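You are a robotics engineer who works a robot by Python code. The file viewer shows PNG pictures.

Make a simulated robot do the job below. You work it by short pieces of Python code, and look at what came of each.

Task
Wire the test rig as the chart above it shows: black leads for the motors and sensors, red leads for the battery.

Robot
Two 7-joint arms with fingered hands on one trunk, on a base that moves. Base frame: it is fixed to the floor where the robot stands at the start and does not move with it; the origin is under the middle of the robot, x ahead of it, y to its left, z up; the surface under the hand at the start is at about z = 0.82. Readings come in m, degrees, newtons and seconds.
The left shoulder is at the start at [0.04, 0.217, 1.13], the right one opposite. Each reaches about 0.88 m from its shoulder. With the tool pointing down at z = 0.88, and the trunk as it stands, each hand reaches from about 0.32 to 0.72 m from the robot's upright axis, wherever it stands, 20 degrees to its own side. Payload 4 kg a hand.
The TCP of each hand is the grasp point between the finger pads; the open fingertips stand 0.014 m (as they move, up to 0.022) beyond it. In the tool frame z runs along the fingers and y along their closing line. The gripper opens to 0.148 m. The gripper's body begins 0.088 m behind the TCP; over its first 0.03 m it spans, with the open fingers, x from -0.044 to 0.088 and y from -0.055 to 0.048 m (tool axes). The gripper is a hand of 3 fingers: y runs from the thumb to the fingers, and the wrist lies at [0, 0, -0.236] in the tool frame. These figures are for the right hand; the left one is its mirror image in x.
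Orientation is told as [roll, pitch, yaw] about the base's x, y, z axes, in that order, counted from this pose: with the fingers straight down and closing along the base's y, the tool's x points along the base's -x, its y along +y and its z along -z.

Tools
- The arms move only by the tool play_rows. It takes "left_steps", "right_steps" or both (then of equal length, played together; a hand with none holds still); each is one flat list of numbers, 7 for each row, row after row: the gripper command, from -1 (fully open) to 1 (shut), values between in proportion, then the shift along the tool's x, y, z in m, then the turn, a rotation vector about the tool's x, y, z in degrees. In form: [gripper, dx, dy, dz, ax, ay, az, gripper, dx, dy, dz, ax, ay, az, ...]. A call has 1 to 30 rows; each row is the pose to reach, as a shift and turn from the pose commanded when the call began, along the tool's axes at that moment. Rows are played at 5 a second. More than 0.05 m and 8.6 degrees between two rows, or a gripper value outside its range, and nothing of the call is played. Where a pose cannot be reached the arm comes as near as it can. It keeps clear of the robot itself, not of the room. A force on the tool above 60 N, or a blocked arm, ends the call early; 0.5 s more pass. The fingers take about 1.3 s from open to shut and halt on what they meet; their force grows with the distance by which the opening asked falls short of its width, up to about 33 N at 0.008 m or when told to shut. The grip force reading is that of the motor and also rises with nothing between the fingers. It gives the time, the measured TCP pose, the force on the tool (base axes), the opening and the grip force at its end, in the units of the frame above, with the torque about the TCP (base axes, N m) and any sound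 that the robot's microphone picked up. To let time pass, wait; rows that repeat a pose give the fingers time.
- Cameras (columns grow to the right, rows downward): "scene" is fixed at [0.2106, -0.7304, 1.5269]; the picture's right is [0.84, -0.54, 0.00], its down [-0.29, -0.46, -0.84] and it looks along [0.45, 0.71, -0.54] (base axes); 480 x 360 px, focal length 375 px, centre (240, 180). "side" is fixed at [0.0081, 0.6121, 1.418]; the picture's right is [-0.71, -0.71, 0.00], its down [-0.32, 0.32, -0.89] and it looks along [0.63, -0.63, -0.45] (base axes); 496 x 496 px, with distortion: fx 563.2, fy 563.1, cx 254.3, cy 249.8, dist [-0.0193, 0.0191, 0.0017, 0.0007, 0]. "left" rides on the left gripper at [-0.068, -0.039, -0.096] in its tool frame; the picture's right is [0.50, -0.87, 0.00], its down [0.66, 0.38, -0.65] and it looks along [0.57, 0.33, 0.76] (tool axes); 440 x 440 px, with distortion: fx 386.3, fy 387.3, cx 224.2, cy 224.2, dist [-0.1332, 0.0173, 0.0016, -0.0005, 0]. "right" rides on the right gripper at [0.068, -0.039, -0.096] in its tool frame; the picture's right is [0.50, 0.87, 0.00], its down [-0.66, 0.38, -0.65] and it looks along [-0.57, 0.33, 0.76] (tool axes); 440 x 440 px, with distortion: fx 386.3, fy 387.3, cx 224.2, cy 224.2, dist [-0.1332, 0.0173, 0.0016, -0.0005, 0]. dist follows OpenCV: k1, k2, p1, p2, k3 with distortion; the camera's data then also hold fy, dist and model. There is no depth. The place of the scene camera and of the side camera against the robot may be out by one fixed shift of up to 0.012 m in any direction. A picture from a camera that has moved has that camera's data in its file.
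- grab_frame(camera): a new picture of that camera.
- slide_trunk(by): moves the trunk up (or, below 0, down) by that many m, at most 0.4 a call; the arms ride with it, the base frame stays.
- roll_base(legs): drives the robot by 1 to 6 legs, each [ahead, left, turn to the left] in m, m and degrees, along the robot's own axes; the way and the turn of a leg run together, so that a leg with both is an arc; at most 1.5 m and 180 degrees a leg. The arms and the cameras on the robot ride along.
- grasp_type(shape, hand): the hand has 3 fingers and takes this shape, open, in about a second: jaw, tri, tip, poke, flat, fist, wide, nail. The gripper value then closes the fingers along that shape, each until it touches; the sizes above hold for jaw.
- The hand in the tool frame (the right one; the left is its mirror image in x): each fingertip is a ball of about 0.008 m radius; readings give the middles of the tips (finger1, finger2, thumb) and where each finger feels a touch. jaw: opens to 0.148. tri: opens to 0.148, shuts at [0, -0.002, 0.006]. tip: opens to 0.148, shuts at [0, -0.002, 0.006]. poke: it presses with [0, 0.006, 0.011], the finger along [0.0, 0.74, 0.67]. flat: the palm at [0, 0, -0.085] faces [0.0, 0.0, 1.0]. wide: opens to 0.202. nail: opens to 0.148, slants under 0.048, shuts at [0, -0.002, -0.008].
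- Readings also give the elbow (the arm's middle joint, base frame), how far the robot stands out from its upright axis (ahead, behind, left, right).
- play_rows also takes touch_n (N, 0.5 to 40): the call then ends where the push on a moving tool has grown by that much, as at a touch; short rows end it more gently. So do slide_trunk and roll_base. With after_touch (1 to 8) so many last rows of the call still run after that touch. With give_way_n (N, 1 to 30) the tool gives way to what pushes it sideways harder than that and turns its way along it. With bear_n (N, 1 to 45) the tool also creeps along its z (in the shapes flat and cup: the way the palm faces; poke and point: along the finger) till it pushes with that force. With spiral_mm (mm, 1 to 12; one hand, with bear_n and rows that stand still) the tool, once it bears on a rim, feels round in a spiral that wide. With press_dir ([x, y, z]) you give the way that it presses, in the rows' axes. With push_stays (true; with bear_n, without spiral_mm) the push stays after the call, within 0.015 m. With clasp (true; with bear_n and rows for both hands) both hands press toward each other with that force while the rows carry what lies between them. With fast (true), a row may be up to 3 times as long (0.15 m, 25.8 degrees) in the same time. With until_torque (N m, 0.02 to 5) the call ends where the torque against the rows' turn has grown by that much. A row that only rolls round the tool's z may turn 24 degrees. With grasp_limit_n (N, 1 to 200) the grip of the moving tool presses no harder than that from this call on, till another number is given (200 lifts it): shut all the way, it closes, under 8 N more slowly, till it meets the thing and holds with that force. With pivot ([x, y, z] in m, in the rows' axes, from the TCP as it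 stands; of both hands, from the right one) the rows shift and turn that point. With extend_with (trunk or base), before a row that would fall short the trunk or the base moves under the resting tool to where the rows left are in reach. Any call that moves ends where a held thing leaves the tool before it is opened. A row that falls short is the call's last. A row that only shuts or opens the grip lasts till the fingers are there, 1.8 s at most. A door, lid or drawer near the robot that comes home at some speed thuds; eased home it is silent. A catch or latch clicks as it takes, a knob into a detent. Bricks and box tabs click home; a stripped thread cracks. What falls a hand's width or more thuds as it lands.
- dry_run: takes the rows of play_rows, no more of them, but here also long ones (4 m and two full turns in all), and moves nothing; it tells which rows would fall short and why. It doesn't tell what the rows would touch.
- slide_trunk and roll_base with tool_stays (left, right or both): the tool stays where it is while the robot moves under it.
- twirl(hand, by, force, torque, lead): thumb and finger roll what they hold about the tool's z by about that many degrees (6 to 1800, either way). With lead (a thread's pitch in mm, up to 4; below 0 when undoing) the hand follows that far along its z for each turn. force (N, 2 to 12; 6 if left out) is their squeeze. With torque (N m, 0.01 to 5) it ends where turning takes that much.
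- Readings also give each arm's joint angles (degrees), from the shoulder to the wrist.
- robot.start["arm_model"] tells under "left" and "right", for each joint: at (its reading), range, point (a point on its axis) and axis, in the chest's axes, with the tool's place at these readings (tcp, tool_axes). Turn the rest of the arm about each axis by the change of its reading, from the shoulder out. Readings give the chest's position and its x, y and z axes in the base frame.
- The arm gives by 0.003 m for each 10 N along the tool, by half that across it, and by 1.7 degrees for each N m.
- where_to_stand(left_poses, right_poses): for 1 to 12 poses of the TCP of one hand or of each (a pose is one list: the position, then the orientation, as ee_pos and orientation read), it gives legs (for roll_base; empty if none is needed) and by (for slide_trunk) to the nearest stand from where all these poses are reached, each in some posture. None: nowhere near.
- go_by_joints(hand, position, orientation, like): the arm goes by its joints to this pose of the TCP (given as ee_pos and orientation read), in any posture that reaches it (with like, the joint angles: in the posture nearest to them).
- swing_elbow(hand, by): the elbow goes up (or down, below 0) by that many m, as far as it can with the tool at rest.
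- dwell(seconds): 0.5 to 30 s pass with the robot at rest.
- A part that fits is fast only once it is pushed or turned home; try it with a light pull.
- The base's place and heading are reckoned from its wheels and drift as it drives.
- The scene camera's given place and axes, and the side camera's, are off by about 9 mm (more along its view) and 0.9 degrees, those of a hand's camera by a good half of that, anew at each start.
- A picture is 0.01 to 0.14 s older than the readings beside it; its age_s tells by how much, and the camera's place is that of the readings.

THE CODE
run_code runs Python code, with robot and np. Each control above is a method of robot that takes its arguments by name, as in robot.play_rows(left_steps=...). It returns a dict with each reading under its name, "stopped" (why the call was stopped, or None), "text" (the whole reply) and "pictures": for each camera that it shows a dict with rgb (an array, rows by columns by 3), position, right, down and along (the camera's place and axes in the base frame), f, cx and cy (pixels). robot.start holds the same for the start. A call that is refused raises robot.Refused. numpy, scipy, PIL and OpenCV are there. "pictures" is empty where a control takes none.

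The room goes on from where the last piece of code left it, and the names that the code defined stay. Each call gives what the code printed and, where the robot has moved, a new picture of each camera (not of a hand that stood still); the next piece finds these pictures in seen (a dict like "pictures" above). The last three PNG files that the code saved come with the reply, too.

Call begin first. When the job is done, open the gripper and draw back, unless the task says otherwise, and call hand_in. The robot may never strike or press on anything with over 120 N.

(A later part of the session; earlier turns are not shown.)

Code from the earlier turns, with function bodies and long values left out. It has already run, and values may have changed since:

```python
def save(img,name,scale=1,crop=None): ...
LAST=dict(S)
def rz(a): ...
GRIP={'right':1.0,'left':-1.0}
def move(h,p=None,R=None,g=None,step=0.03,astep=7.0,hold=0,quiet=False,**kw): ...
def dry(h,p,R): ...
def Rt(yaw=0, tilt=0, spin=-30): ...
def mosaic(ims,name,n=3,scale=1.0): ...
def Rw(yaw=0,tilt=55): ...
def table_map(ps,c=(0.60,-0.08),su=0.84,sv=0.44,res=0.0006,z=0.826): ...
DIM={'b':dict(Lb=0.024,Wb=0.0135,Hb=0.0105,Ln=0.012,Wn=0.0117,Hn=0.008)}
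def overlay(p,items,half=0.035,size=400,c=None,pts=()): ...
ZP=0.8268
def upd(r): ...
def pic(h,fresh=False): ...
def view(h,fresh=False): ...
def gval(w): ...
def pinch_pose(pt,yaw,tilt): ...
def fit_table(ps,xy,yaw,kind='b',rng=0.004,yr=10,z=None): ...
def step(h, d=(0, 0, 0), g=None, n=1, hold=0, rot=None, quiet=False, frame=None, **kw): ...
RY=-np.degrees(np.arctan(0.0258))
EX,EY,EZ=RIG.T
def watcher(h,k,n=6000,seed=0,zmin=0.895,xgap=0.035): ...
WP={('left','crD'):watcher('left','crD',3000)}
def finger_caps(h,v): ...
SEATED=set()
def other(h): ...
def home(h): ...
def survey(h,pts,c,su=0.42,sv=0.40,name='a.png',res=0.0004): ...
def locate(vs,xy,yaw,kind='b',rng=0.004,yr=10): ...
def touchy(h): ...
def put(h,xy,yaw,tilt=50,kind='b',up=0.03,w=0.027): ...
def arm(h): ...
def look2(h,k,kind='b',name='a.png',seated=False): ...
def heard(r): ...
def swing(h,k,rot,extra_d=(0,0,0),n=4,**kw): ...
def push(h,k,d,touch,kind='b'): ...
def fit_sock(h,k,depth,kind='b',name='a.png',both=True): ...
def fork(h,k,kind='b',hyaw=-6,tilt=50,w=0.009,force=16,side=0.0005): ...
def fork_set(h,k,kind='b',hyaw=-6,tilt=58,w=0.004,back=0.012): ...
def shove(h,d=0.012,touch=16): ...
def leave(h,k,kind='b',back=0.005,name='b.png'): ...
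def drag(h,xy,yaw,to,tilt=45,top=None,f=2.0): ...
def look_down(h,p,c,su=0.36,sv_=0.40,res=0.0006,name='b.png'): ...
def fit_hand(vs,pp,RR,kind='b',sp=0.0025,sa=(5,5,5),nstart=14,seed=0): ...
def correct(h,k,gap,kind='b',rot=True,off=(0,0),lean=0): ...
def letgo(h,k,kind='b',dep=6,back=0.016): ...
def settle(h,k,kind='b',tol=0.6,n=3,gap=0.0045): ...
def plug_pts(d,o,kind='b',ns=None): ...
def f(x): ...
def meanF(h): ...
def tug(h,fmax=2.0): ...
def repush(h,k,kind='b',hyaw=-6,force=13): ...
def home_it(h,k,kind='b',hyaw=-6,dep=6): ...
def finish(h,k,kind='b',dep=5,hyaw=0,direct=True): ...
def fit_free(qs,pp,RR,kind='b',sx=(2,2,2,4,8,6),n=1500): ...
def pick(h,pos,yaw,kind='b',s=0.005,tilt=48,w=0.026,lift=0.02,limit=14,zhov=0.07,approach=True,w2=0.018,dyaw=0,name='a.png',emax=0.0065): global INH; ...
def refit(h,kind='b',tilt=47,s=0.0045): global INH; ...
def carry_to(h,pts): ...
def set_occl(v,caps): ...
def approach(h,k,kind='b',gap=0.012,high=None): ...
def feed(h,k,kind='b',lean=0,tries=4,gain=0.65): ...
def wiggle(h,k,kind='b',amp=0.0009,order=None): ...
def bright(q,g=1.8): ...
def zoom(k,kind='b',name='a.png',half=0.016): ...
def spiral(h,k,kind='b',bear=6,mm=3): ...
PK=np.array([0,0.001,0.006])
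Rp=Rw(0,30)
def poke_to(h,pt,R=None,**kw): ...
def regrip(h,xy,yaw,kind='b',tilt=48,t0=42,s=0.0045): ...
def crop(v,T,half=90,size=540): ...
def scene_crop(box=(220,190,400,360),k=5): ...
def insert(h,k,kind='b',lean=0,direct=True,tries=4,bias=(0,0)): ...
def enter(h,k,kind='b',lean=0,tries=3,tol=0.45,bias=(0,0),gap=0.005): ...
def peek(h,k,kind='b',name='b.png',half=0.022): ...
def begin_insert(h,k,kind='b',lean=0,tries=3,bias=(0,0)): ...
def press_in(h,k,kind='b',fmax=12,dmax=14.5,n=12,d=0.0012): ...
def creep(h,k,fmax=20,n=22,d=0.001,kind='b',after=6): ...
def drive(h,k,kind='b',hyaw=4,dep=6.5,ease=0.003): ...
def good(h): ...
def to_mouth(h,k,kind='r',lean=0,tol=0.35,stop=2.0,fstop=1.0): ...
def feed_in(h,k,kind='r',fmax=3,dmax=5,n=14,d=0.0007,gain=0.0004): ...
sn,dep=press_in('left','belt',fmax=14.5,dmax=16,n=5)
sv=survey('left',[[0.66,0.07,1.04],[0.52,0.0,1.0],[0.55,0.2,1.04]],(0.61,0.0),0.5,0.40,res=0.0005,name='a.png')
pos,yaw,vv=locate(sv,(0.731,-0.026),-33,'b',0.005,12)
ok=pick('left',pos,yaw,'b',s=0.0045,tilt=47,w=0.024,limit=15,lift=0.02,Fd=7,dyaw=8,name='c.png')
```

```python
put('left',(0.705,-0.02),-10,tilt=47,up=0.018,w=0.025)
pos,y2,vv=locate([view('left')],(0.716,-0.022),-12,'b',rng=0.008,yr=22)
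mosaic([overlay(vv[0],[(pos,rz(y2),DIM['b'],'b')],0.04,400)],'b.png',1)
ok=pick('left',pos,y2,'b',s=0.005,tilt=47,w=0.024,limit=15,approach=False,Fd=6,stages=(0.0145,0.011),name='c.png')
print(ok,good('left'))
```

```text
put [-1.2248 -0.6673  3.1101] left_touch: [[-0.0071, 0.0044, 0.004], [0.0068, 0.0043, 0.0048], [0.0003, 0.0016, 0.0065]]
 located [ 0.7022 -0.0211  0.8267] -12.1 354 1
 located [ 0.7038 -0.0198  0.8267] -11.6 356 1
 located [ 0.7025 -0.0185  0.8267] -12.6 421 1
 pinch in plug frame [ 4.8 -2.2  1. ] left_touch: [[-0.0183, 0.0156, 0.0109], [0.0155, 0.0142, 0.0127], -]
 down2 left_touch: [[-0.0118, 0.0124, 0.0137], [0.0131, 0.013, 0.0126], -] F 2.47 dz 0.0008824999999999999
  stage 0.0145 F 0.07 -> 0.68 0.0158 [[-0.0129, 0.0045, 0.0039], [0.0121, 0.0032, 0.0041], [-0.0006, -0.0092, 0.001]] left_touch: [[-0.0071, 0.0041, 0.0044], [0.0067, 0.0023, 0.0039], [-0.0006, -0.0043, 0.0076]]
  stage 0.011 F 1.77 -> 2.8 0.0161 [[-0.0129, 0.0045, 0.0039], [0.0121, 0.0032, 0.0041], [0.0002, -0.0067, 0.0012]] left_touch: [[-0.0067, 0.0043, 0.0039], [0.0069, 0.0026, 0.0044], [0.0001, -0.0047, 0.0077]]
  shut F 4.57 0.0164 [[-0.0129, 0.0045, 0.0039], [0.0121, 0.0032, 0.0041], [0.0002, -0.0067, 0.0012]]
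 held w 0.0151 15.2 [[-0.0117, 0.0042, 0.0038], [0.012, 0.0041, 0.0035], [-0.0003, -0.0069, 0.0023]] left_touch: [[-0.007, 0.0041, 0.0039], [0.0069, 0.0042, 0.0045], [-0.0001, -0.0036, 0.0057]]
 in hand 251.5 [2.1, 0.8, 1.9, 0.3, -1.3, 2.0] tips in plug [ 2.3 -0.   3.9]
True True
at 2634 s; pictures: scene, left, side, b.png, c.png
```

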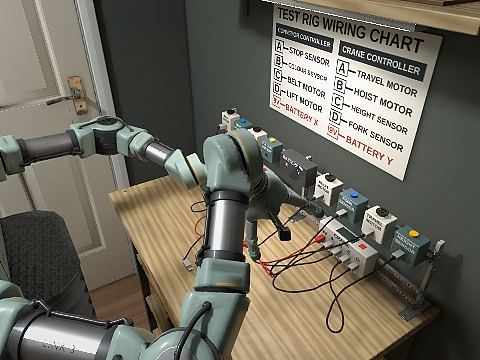

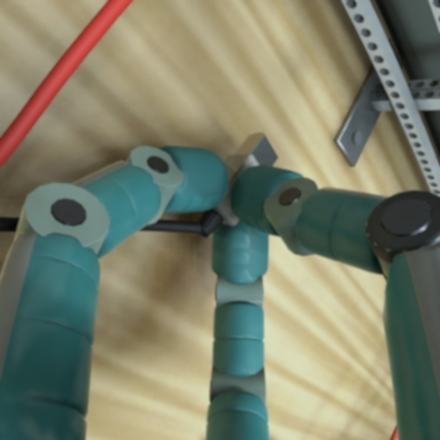

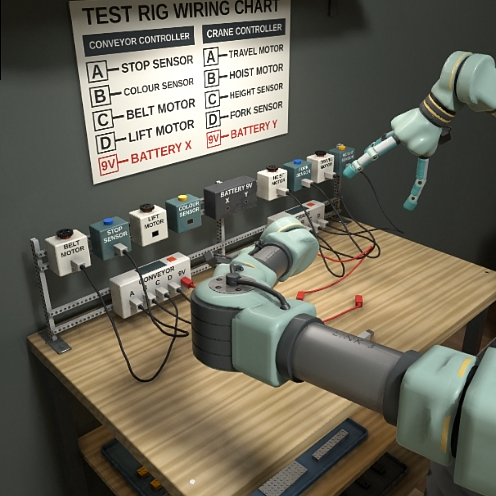

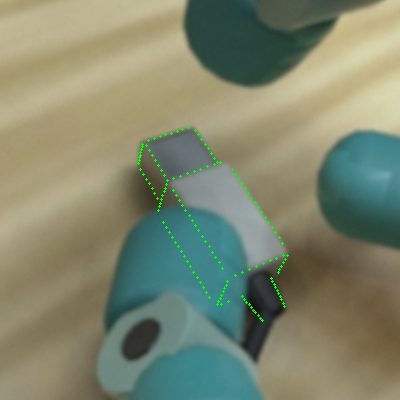

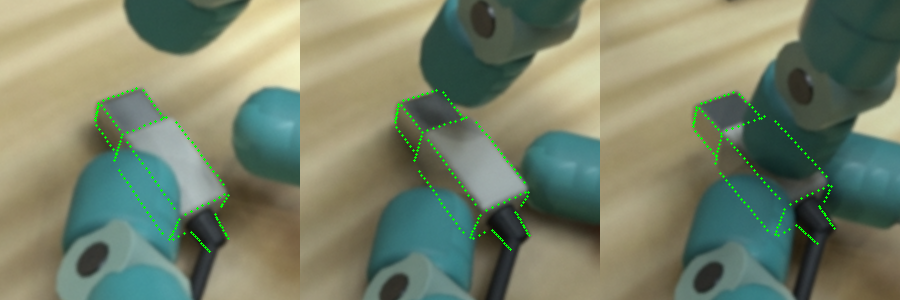

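```python
ok=carry_to('left',[([0.70,-0.015,0.90],-8),([0.685,0.04,0.985],-3),([0.70,0.10,0.995],RY)]); print(ok,good('left'),LAST['left_fingertips'])
WP[('right','lift')]=watcher('right','lift',3000,zmin=1.0); t=dry('right',*WP[('right','lift')]); print(t)
if ok and good('left') and 'every row' in t:
    move('right',[0.60,-0.15,1.09],quiet=True)
    dep=begin_insert('left','lift','b',lean=0,tries=1); print(dep,touchy('left')); arm('right')
```

```text
at [0.7, -0.015, 0.9] F [ 0.11 -0.01  0.08] w 0.0165
 at [0.685, 0.04, 0.985] F [0.36 0.17 0.05] w 0.0165
 at [0.7, 0.1, 0.995] F [-0.07  0.01 -0.14] w 0.0158
True True [[-0.0125, 0.0048, 0.0043], [0.012, 0.0041, 0.0035], [-0.0001, -0.0083, 0.003]]
lift cost 1.54 [-0.1084  0.1394  0.0964 59.4218 55.0914 85.7799] cam-T [-0.1293 -0.2616  0.098 ] uv [182.7658  48.8758]
every row is in reach
right fingertips at the last pose, as now bent (base frame): [[0.61, -0.053, 1.018], [0.642, 0.022, 1.134], [0.735, -0.073, 1.083]]
 ncc [0.91, 0.75] sh [[0.4, -0.4, 0.6], [0.7, -0.3, 0.2]] fit [(509.5, [-0.0, 0.2, 0.1, -0.8, -0.8, 1.0]), (509.5, [-0.1, 0.2, 0.1, -0.8, -0.8, 1.0])]
 tip [-13.26  -2.87   0.68] ang [-0.9 -0.8  0.9] tips in plug [2.8 0.5 3.4]
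 ncc [0.81, 0.67] sh [[-0.1, -0.3, 0.2], [0.7, -0.3, 0.2]] fit [(491.4, [0.2, -0.1, 0.2, -0.9, -1.2, 0.5]), (491.4, [0.2, -0.1, 0.2, -0.9, -1.1, 0.5])]
 tip [-4.47  1.27  0.25] ang [-1.  -1.3  0.7] tips in plug [2.7 0.7 3.8]
 ncc [0.79, 0.62] sh [[0.2, -0.8, 0.8], [0.7, -0.3, 0.2]] fit [(485.3, [0.1, 0.2, 0.1, -0.1, -0.5, 0.6]), (485.3, [0.0, 0.2, 0.1, -0.0, -0.6, 0.7])]
 tip [-4.74 -0.02 -0.23] ang [-1.1 -1.7  1.4] tips in plug [2.7 0.8 3.9]
 entry 0 [ 2.3  0.7 -0.1] stopped 0.0168 [-0.3, 0.2, 0.4] []
2.3195576532405897 left_touch: [[-0.0072, 0.004, 0.0038], [0.0065, 0.0032, 0.004], [0.0001, -0.0024, 0.0058]]
right [80.2, 23.3, -42.7, 80.3, 107.9, -90.6, -78.7] elbow [0.3842, -0.3444, 1.0505]
at 2660 s; pictures: scene, right, left, side, a.png, b.png
```

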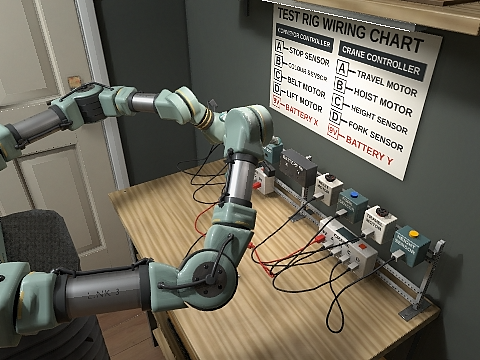

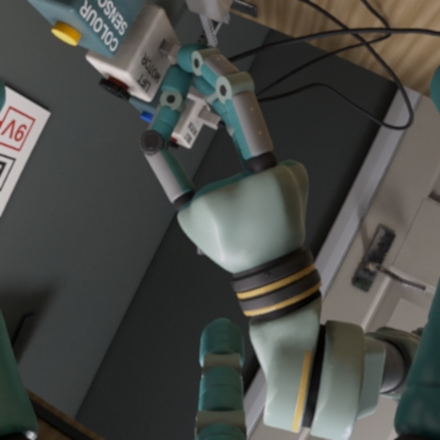

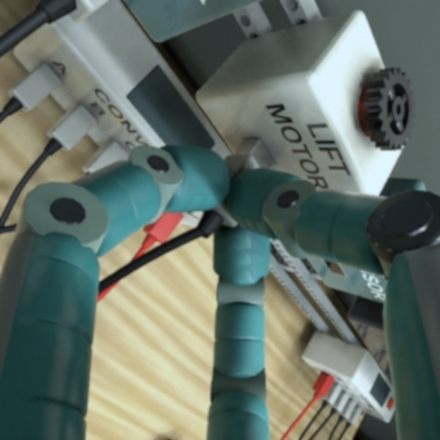

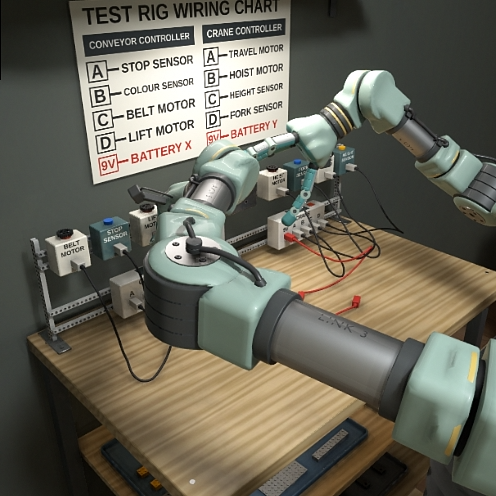

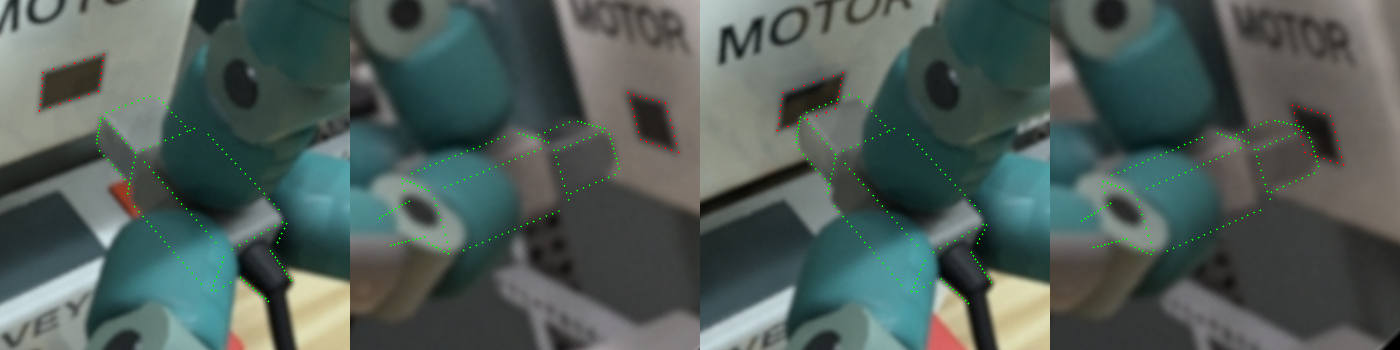

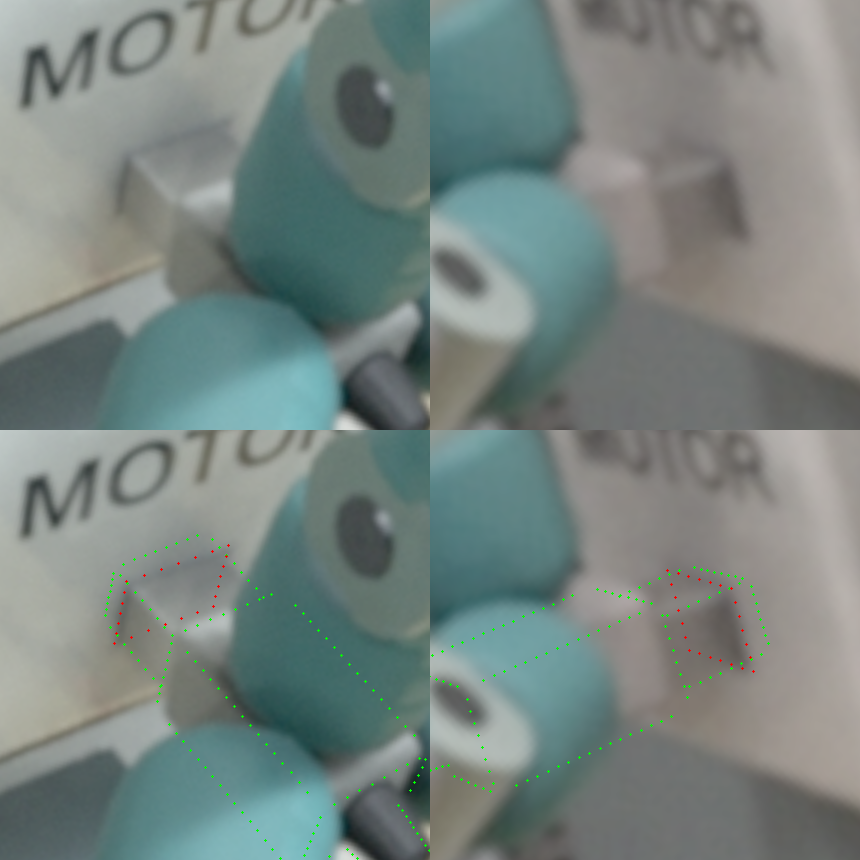

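```python
step('left',-EY*0.0004,n=1,hold=3,quiet=True)
sn,dep=press_in('left','lift',fmax=12.5,dmax=16,n=15); peek('left','lift'); print(sn,dep)
```

```text
F [-2.2  0.8  0.3] tip [ 2.6  0.4 -0.2] 0.0159 left_touch: [[-0.0073, 0.0037, 0.0042], [0.0069, 0.0044, 0.0037], [0.0004, -0.0015, 0.0052]] []
  F [-3.4  0.6  0.5] tip [ 3.4 -0.2 -0.6] 0.0159 left_touch: [[-0.0067, 0.006, 0.0042], [0.0075, 0.004, 0.0043], [0.0002, -0.0006, 0.0052]] []
  F [-2.   0.2  1. ] tip [ 5.2  0.3 -0.1] 0.0146 left_touch: [[-0.0072, 0.0052, 0.0038], [0.0067, 0.0049, 0.0044], [0.0001, -0.0012, 0.0059]] []
  F [-3.8  0.3  0.4] tip [6.1 0.4 0. ] 0.0153 left_touch: [[-0.007, 0.0047, 0.0041], [0.0078, 0.0052, 0.0044], [0.0002, -0.0016, 0.0062]] []
  F [-5.3  0.5  0.3] tip [ 6.4 -0.4  0.1] 0.0152 left_touch: [[-0.0071, 0.0047, 0.004], [0.0069, 0.0049, 0.0037], [0.0, -0.0028, 0.0063]] []
  F [-6.4  0.4  0.1] tip [ 7.5 -0.5  0.2] 0.0159 left_touch: [[-0.0071, 0.0056, 0.0031], [0.006, 0.0048, 0.0035], [0.0, -0.0026, 0.0052]] []
  F [-8.   0.1  0.3] tip [7.2 0.6 0.2] 0.0159 left_touch: [[-0.0069, 0.0046, 0.0044], [0.0063, 0.0038, 0.0039], [0.0011, -0.0012, 0.0046]] []
  F [-10.1   0.6   0. ] tip [ 9.5  0.4 -0.3] 0.0159 left_touch: [[-0.0063, 0.0049, 0.0037], [0.0066, 0.0045, 0.0038], [0.0, 0.0, 0.0041]] []
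  F [-10.6   0.3   0.4] tip [ 9.7 -0.3  0.4] 0.016 left_touch: [[-0.0072, 0.0053, 0.0033], [0.0064, 0.0045, 0.0025], [0.0, 0.0002, 0.0037]] []
  >> heard: snap
  F [-7.   0.3  1. ] tip [11.6  0.6  0.2] 0.016 left_touch: [[-0.0075, 0.0057, 0.0045], [0.0069, 0.0068, 0.0041], [0.0004, 0.0003, 0.0054]] ['heard: snap']
  F [-7.5 -0.2  0.4] tip [12.2  0.2 -0.6] 0.0159 left_touch: [[-0.0074, 0.0063, 0.0037], [0.0068, 0.0054, 0.004], [-0.0003, -0.0008, 0.006]] []
  F [-10.1  -0.6   0.3] tip [14.2 -0.1 -0.3] 0.0159 left_touch: [[-0.0068, 0.0058, 0.0044], [0.0069, 0.0054, 0.0037], [-0.0002, -0.0016, 0.0058]] []
True 14.168143457202058
at 2676 s; pictures: scene, left, side, b.png
```

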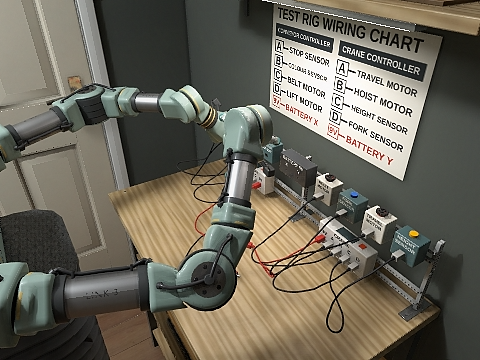

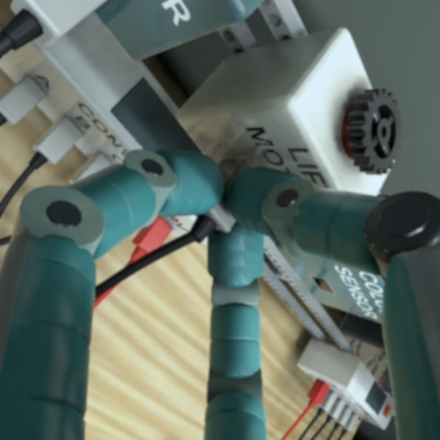

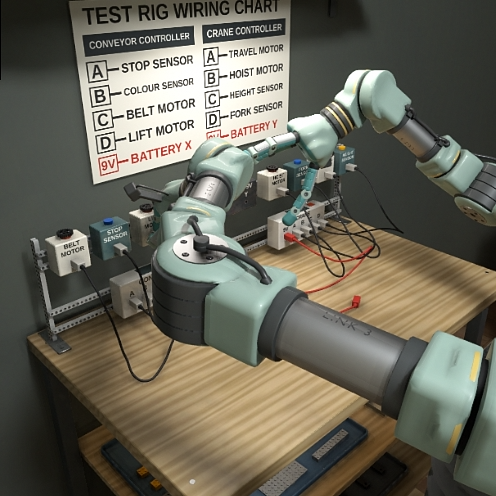

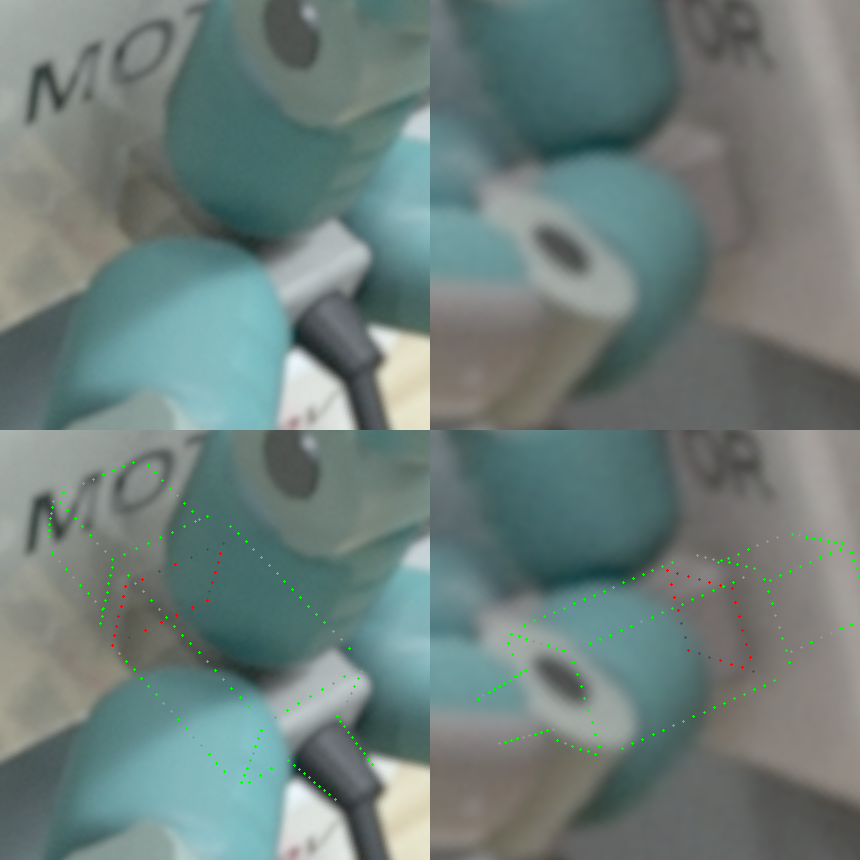

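```python
def leave(h,k,kind='b',back=0.005,name='b.png',w=0.019):
    step(h,-EX*back,n=3,hold=1,quiet=True); print(' eased',LAST[h+'_contact_force'])
    step(h,(0,0,0),g=gval(w),hold=4,quiet=True)
    step(h,-EX*0.010+EZ*0.004,n=5,quiet=True,touch_n=5)
    r=step(h,-EX*0.016+EZ*0.036,n=8,hold=1,quiet=True,touch_n=5); print(' left',LAST[h+'_contact_force'],r['stopped'])
    dep=fit_sock(h,k,10,kind,name=name); SEATED.add(k)
leave('left','lift','b',back=0.004,w=0.023)
step('left',-EX*0.04+EZ*0.02,n=5,quiet=True)
move('right',[0.60,-0.15,1.09],quiet=True); home('right')
move('left',[0.58,0.06,1.07],quiet=True)
sv=survey('left',[[0.60,0.08,1.05],[0.48,0.0,0.99]],(0.59,-0.04),0.46,0.40,res=0.0005,name='a.png'); arm('left')
```

```text
eased [-1.4, -1.3, 0.1]
 left [-0.1, 0.0, -0.2] None
 in socket: depth 11.3 pitch 0.6 yaw -1.5 roll 4.1 ncc [0.84, 0.65]
left [115.5, 14.4, -97.3, 102.5, 129.9, -100.2, -61.9] elbow [0.3688, 0.2774, 1.2378]
at 2694 s; pictures: scene, right, left, side, b.png, a.png
```

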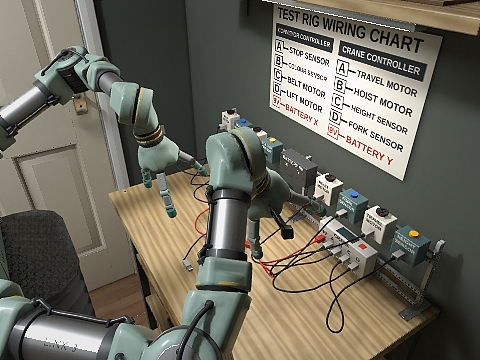

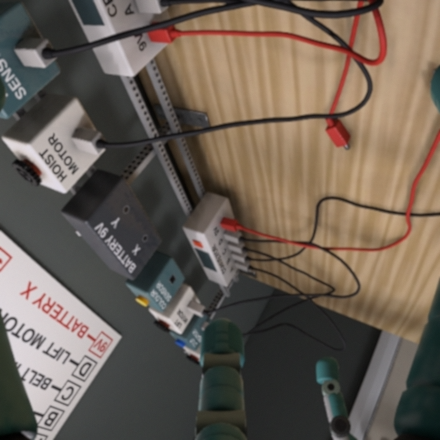

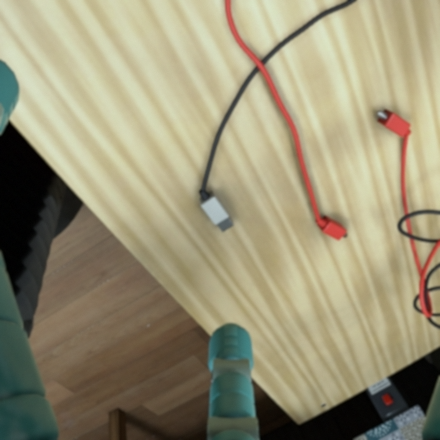

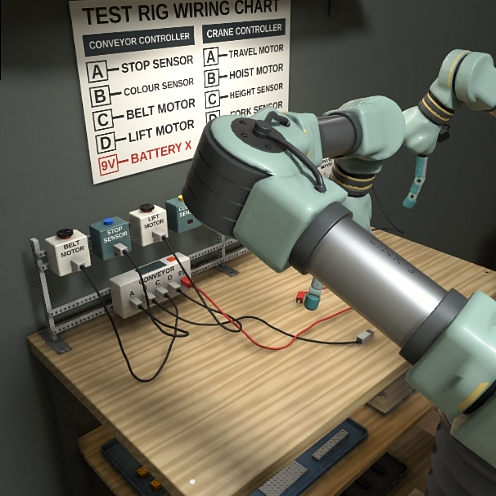

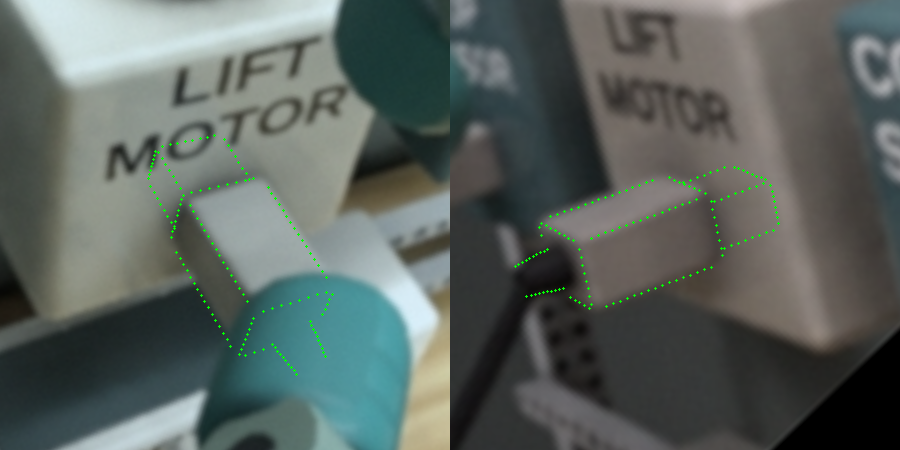

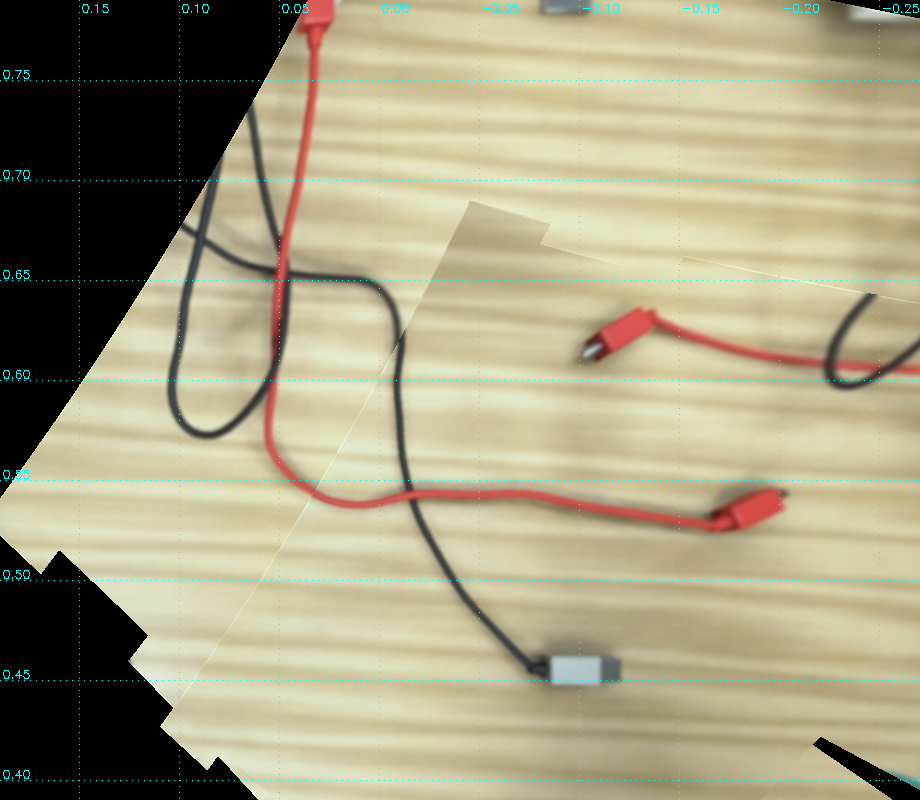

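```python
pos,yaw,vv=locate(sv,(0.621,-0.113),118,'r',0.006,15); print(PK)
move('left',[0.52,-0.06,0.99],quiet=True)
upd(robot.grasp_type(shape='poke',hand='left')); GRIP['left']=-1
c=pos[:2]; P=lambda a,r,z=0.832:[c[0]+r*np.cos(np.radians(a)),c[1]+r*np.sin(np.radians(a)),z]
print(dry('left',np.array(P(yaw+48,0.029))-Rp@PK,Rp)[:300])
poke_to('left',P(yaw+48,0.029,0.90),hold=1)
r=poke_to('left',P(yaw+48,0.029,0.85),step=0.01,hold=2)
v=view('left'); mosaic([overlay(v,[(pos,rz(yaw),DIM['r'],'r')],0.05,500)],'a.png',1); print(LAST['left_fingertips']); arm('left')
```

```text
located [ 0.6284 -0.1295  0.8267] 119.9 1316 2
[0.    0.001 0.006]
every row is in reach
left fingertips at the last pose, as now bent (base frame): [[0.577, -0.109, 0.862], [0.577, -0.139, 0.861], [0.599, -0.124, 0.833]]
[[-0.0166, 0.0094, -0.0323], [0.0157, 0.0103, -0.0325], [0.0, 0.0001, 0.0062]]
left [96.1, -7.1, -103.6, 74.2, 95.3, -88.2, -67.1] elbow [0.3988, 0.1436, 1.118]
at 2700 s; pictures: scene, left, side, a.png
```

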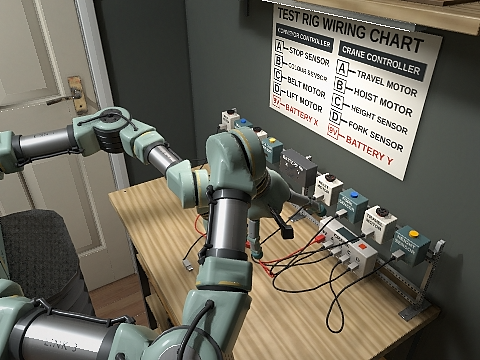

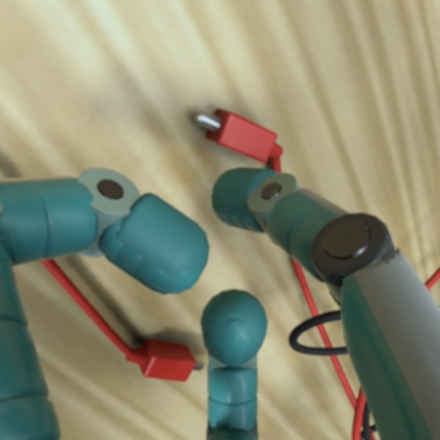

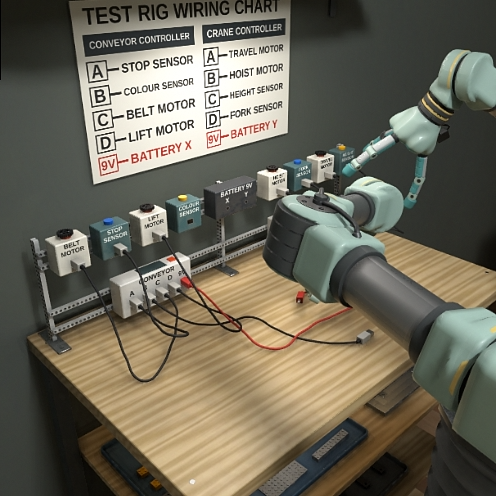

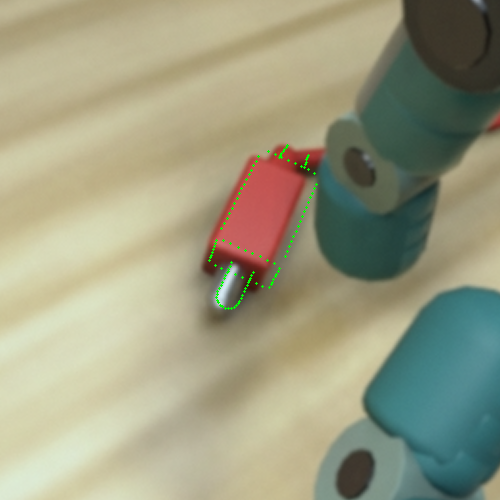

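```python
r=poke_to('left',P(yaw+48,0.029,0.831),step=0.004,touch_n=3,hold=1)
ims=[]
for a in [150,135,120,105,90,75]:
    r=poke_to('left',P(a,0.026,0.831),step=0.003,touch_n=3)
    if r['stopped']: break
    if a in(135,105,75): v=view('left'); ims.append(overlay(v,[],0.05,350,c=np.array([0.635,-0.12,ZP])))
step('left',(0,0.004,0.03),n=4,hold=1,quiet=True)
v=view('left'); ims.append(overlay(v,[],0.05,350,c=np.array([0.635,-0.12,ZP]))); mosaic(ims,'a.png',4)
save(table_map([pic('left')],(0.64,-0.12),0.14,0.14,0.0003),'b.png')
```

```text
at 2710 s; pictures: scene, left, side, a.png, b.png
```

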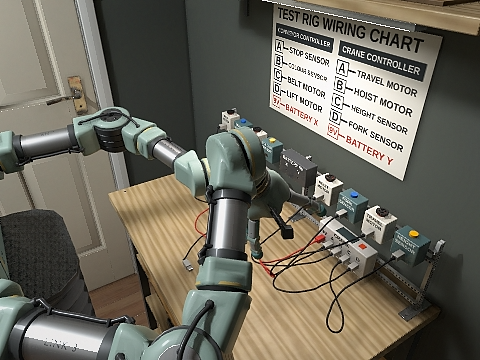

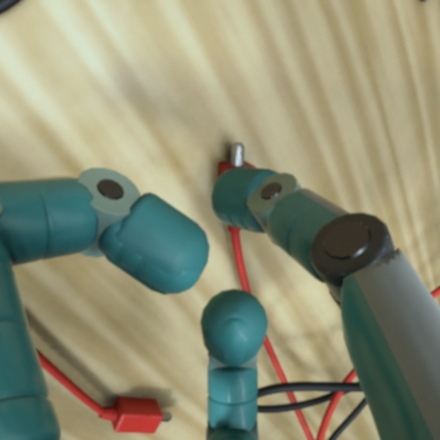

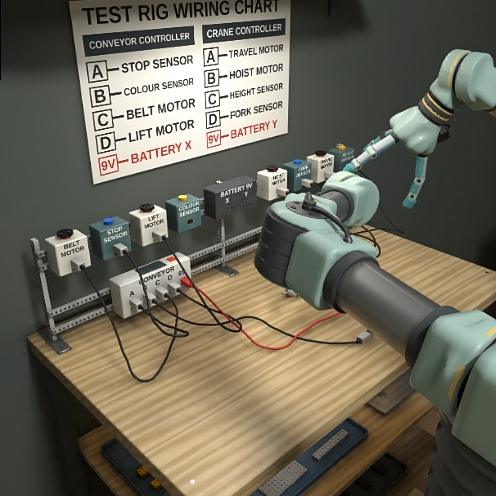

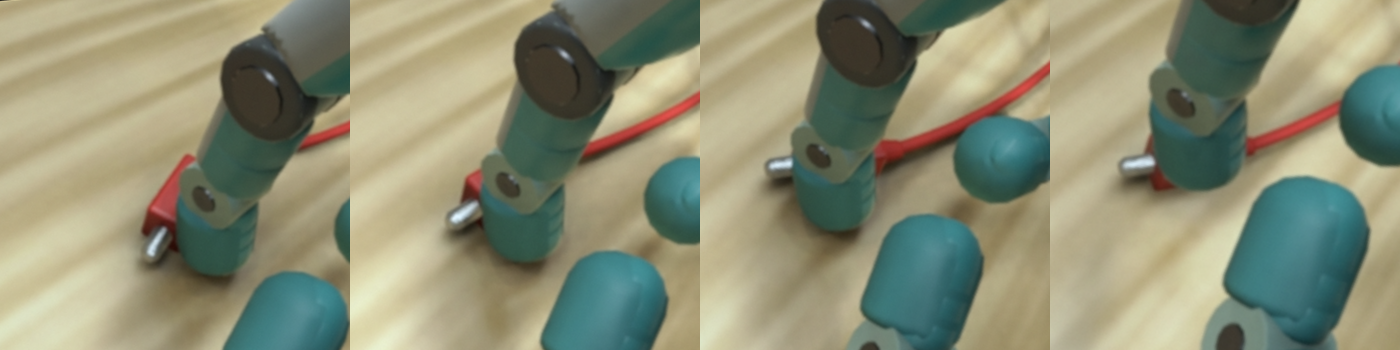

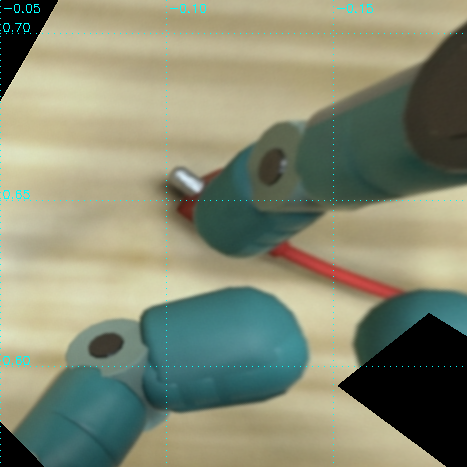

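```python
poke_to('left',[0.62,-0.07,0.88],hold=2)
pos,yaw,vv=locate([view('left')],(0.649,-0.112),55,'r',0.008,20)
ims=[overlay(vv[0],[(pos,rz(yaw),DIM['r'],'r')],0.05,350)]
c=pos[:2]+rz(yaw)[:2,0]*0.002
poke_to('left',P(yaw+48,0.029,0.85),step=0.01,hold=1)
r=poke_to('left',P(yaw+48,0.029,0.831),step=0.004,touch_n=3,hold=1)
for a in np.arange(yaw+33,yaw-40,-14):
    r=poke_to('left',P(a,0.0245,0.831),step=0.003,touch_n=3)
    if r['stopped']: break
step('left',(0,0.004,0.03),n=4,hold=1,quiet=True)
poke_to('left',[0.61,-0.06,0.89],hold=2)
v=view('left'); save(table_map([pic('left')],(0.64,-0.12),0.14,0.14,0.0003),'b.png'); mosaic(ims,'a.png',1)
```

```text
located [ 0.6404 -0.1242  0.8267] 36.8 205 1
at 2723 s; pictures: scene, left, side, b.png, a.png
```

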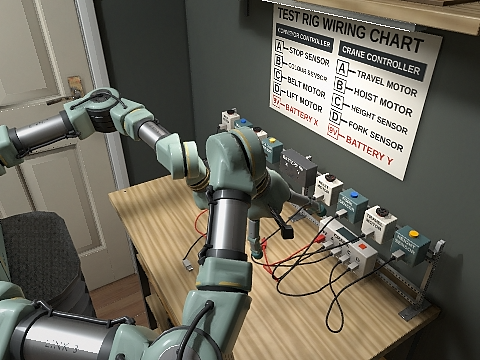

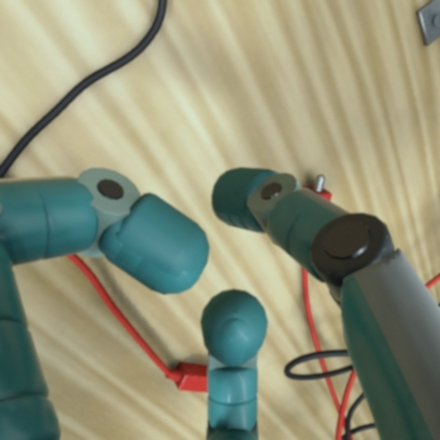

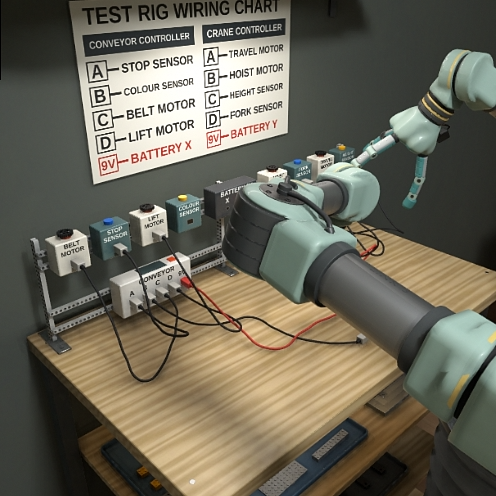

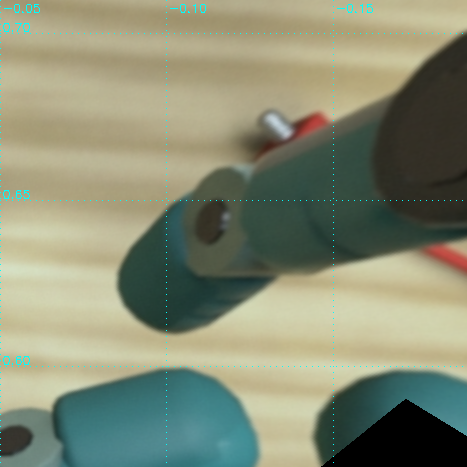

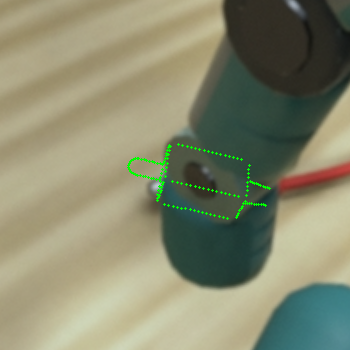

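```python
poke_to('left',[0.58,-0.03,0.99],hold=1)
sv=look_down('left',[0.58,-0.08,1.0],(0.64,-0.15),0.22,0.22,0.0003,'a.png')
```

```text
at 2726 s; pictures: scene, left, side, a.png
```

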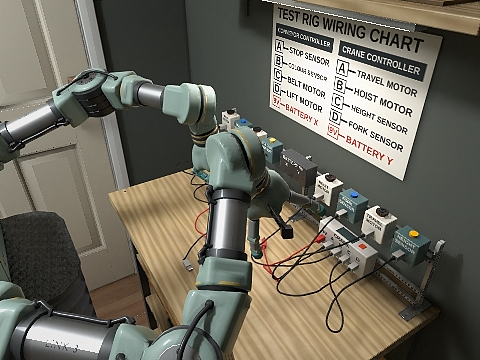

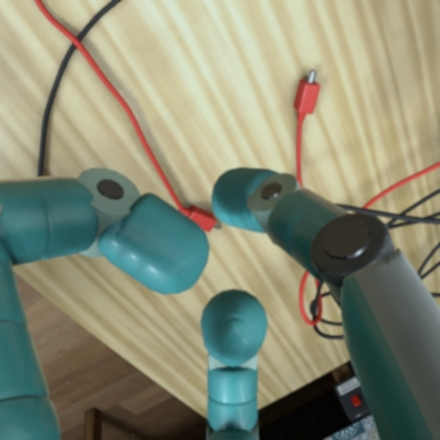

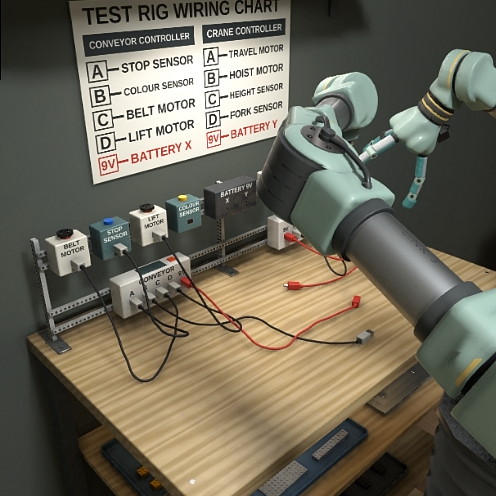

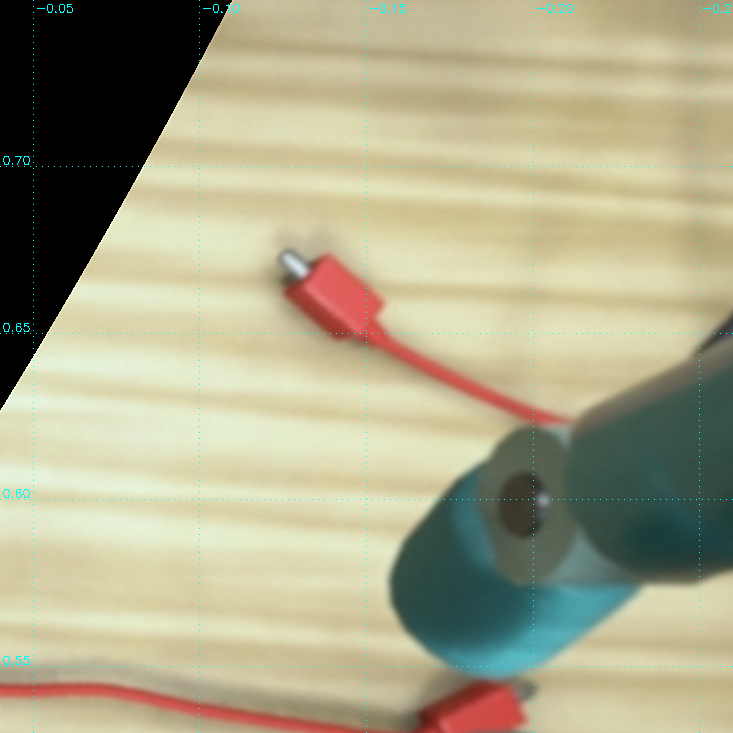

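```python
pos,yaw,vv=locate(sv,(0.662,-0.137),48,'r',0.005,12)
Rq=Rw(-25,28); xp,yp=rz(yaw)[:2,0],rz(yaw)[:2,1]
a=pos[:2]+0.003*xp-0.0185*yp; print(a, dry('left',np.array([*a,0.831])-Rq@PK,Rq)[:200])
poke_to('left',[a[0]-0.02,a[1]+0.03,0.93],Rq)
poke_to('left',[a[0],a[1],0.855],Rq,step=0.008,touch_n=3,hold=1)
r=poke_to('left',[a[0],a[1],0.831],Rq,step=0.004,touch_n=3,hold=1)
if not r['stopped']:
    for q in [a+0.010*yp, a+0.010*yp+[-0.004,0.010], a+0.010*yp+[-0.006,0.022], a+0.010*yp+[-0.007,0.034]]:
        r=poke_to('left',[q[0],q[1],0.831],Rq,step=0.003,touch_n=3)
        if r['stopped']: break
step('left',(0,-0.002,0.03),n=4,hold=1,quiet=True)
poke_to('left',[0.60,-0.06,0.99],Rq)
sv=look_down('left',[0.58,-0.08,1.0],(0.64,-0.13),0.22,0.22,0.0003,'a.png')
```

```text
located [ 0.6521 -0.1489  0.8267] 47.8 734 1
[ 0.6678 -0.1591] every row is in reach
left fingertips at the last pose, as now bent (base frame): [[0.654, -0.134, 0.862], [0.639, -0.163, 0.862], [0.67, -0.16, 0.833]]
at 2744 s; pictures: scene, side, a.png
```

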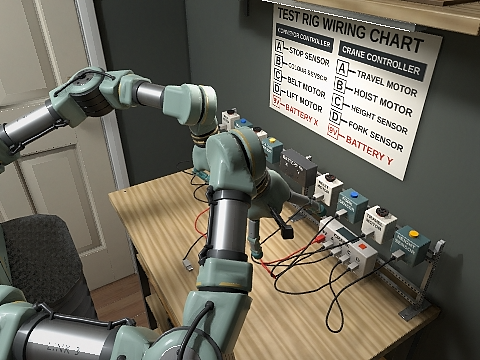

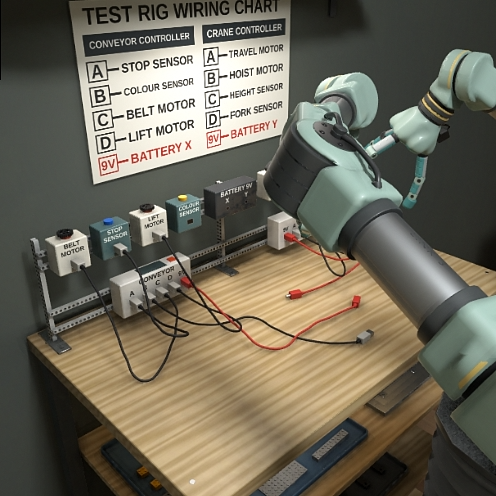

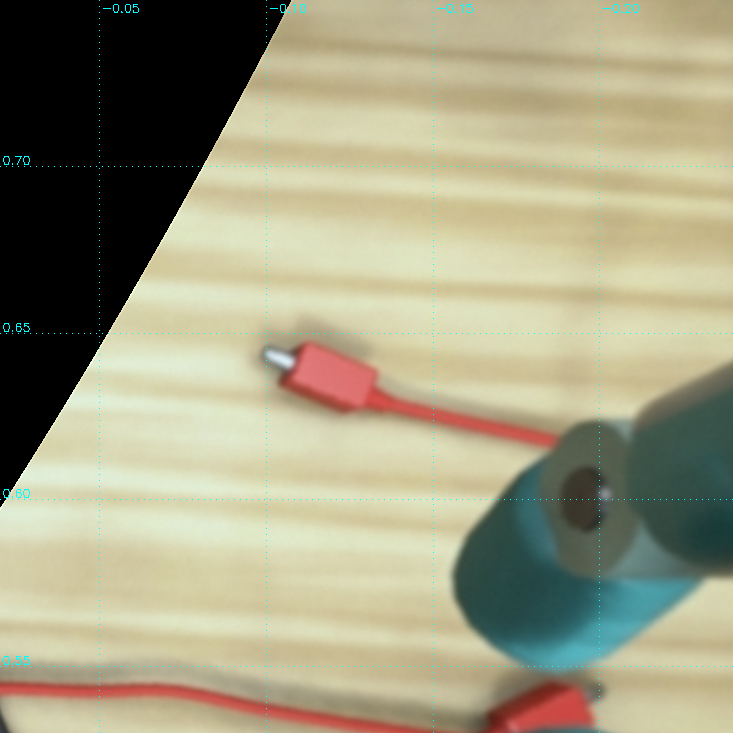

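```python
pos,yaw,vv=locate(sv,(0.636,-0.114),70,'r',0.005,12)
move('right',[0.60,-0.30,1.04],Rt(0,15,90),quiet=True,hold=1)
def at(u,v,z=0.831): q=pos+rz(yaw)@[u,v,0]; return [q[0],q[1],z]
poke_to('left',at(0.031,0.016,0.90),Rp)
poke_to('left',at(0.031,0.016,0.85),Rp,step=0.008)
r=poke_to('left',at(0.031,0.016,0.8305),Rp,step=0.004,touch_n=3,hold=1)
ims=[]
for i in range(6):
    # finger goes to where it would touch the pin after a 16 degree turn about a point 5 mm ahead of the rear
    c=pos+rz(yaw)@[0.005,0,0]; q=c+rz(yaw-16)@[0.0265,0.0098,0]
    r=poke_to('left',[q[0],q[1],0.8305],Rp,step=0.003,touch_n=3,hold=2)
    v=view('right',True); cc_=c+rz(yaw-13)@[0.011,0,0]
    set_occl(v,finger_caps('right',v)+[(np.array([q[0],q[1],0.83]),np.array([q[0],q[1],0.83])-0.1*Rp[:,2],0.009)])
    pos,yaw,s=fit_table([v],cc_[:2],yaw-13,'r',0.005,14); print(pos,round(yaw),round(s),r['stopped'])
    ims.append(overlay(v,[(pos,rz(yaw),DIM['r'],'r')],0.04,260))
    if yaw<5 or r['stopped'] or s<250: break
mosaic(ims,'a.png',3)
```

```text
located [ 0.6315 -0.1292  0.8267] 65.7 674 1
[ 0.6336 -0.129   0.8267] 54 609 None
[ 0.6356 -0.1301  0.8267] 41 571 None
[ 0.6405 -0.1337  0.8267] 34 535 None
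[ 0.6427 -0.1349  0.8267] 13 560 None
[ 0.6376 -0.1262  0.8267] -13 516 None
at 2759 s; pictures: scene, right, left, side, a.png
```

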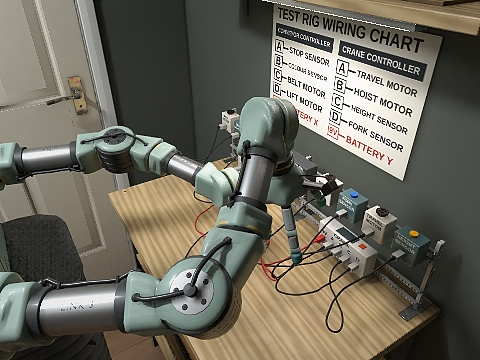

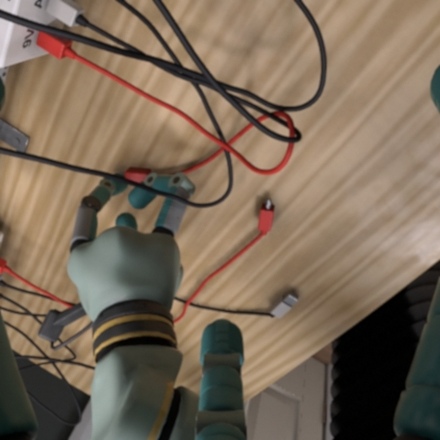

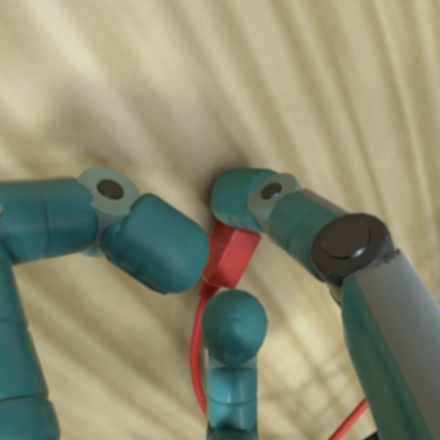

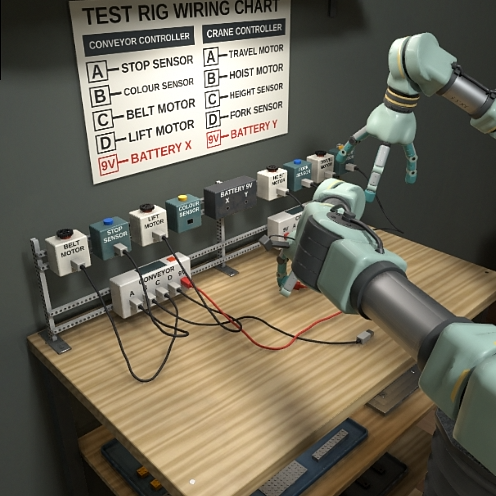

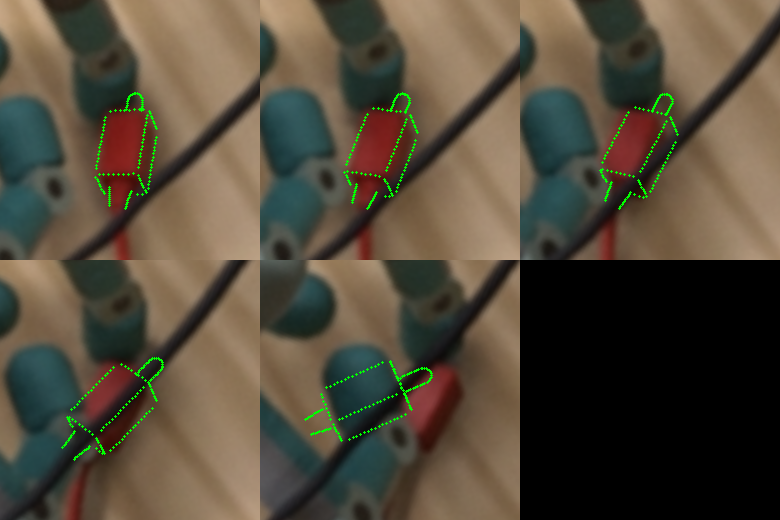

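```python
step('left',(0.002,0.003,0.035),n=5,hold=1,quiet=True)
poke_to('left',[0.60,-0.06,0.99],Rp)
home('right')
upd(robot.grasp_type(shape='jaw',hand='left')); GRIP['left']=-1
sv=look_down('left',[0.58,-0.08,1.0],(0.62,-0.17),0.26,0.26,0.0003,'a.png')
```

```text
at 2767 s; pictures: scene, right, left, side, a.png
```

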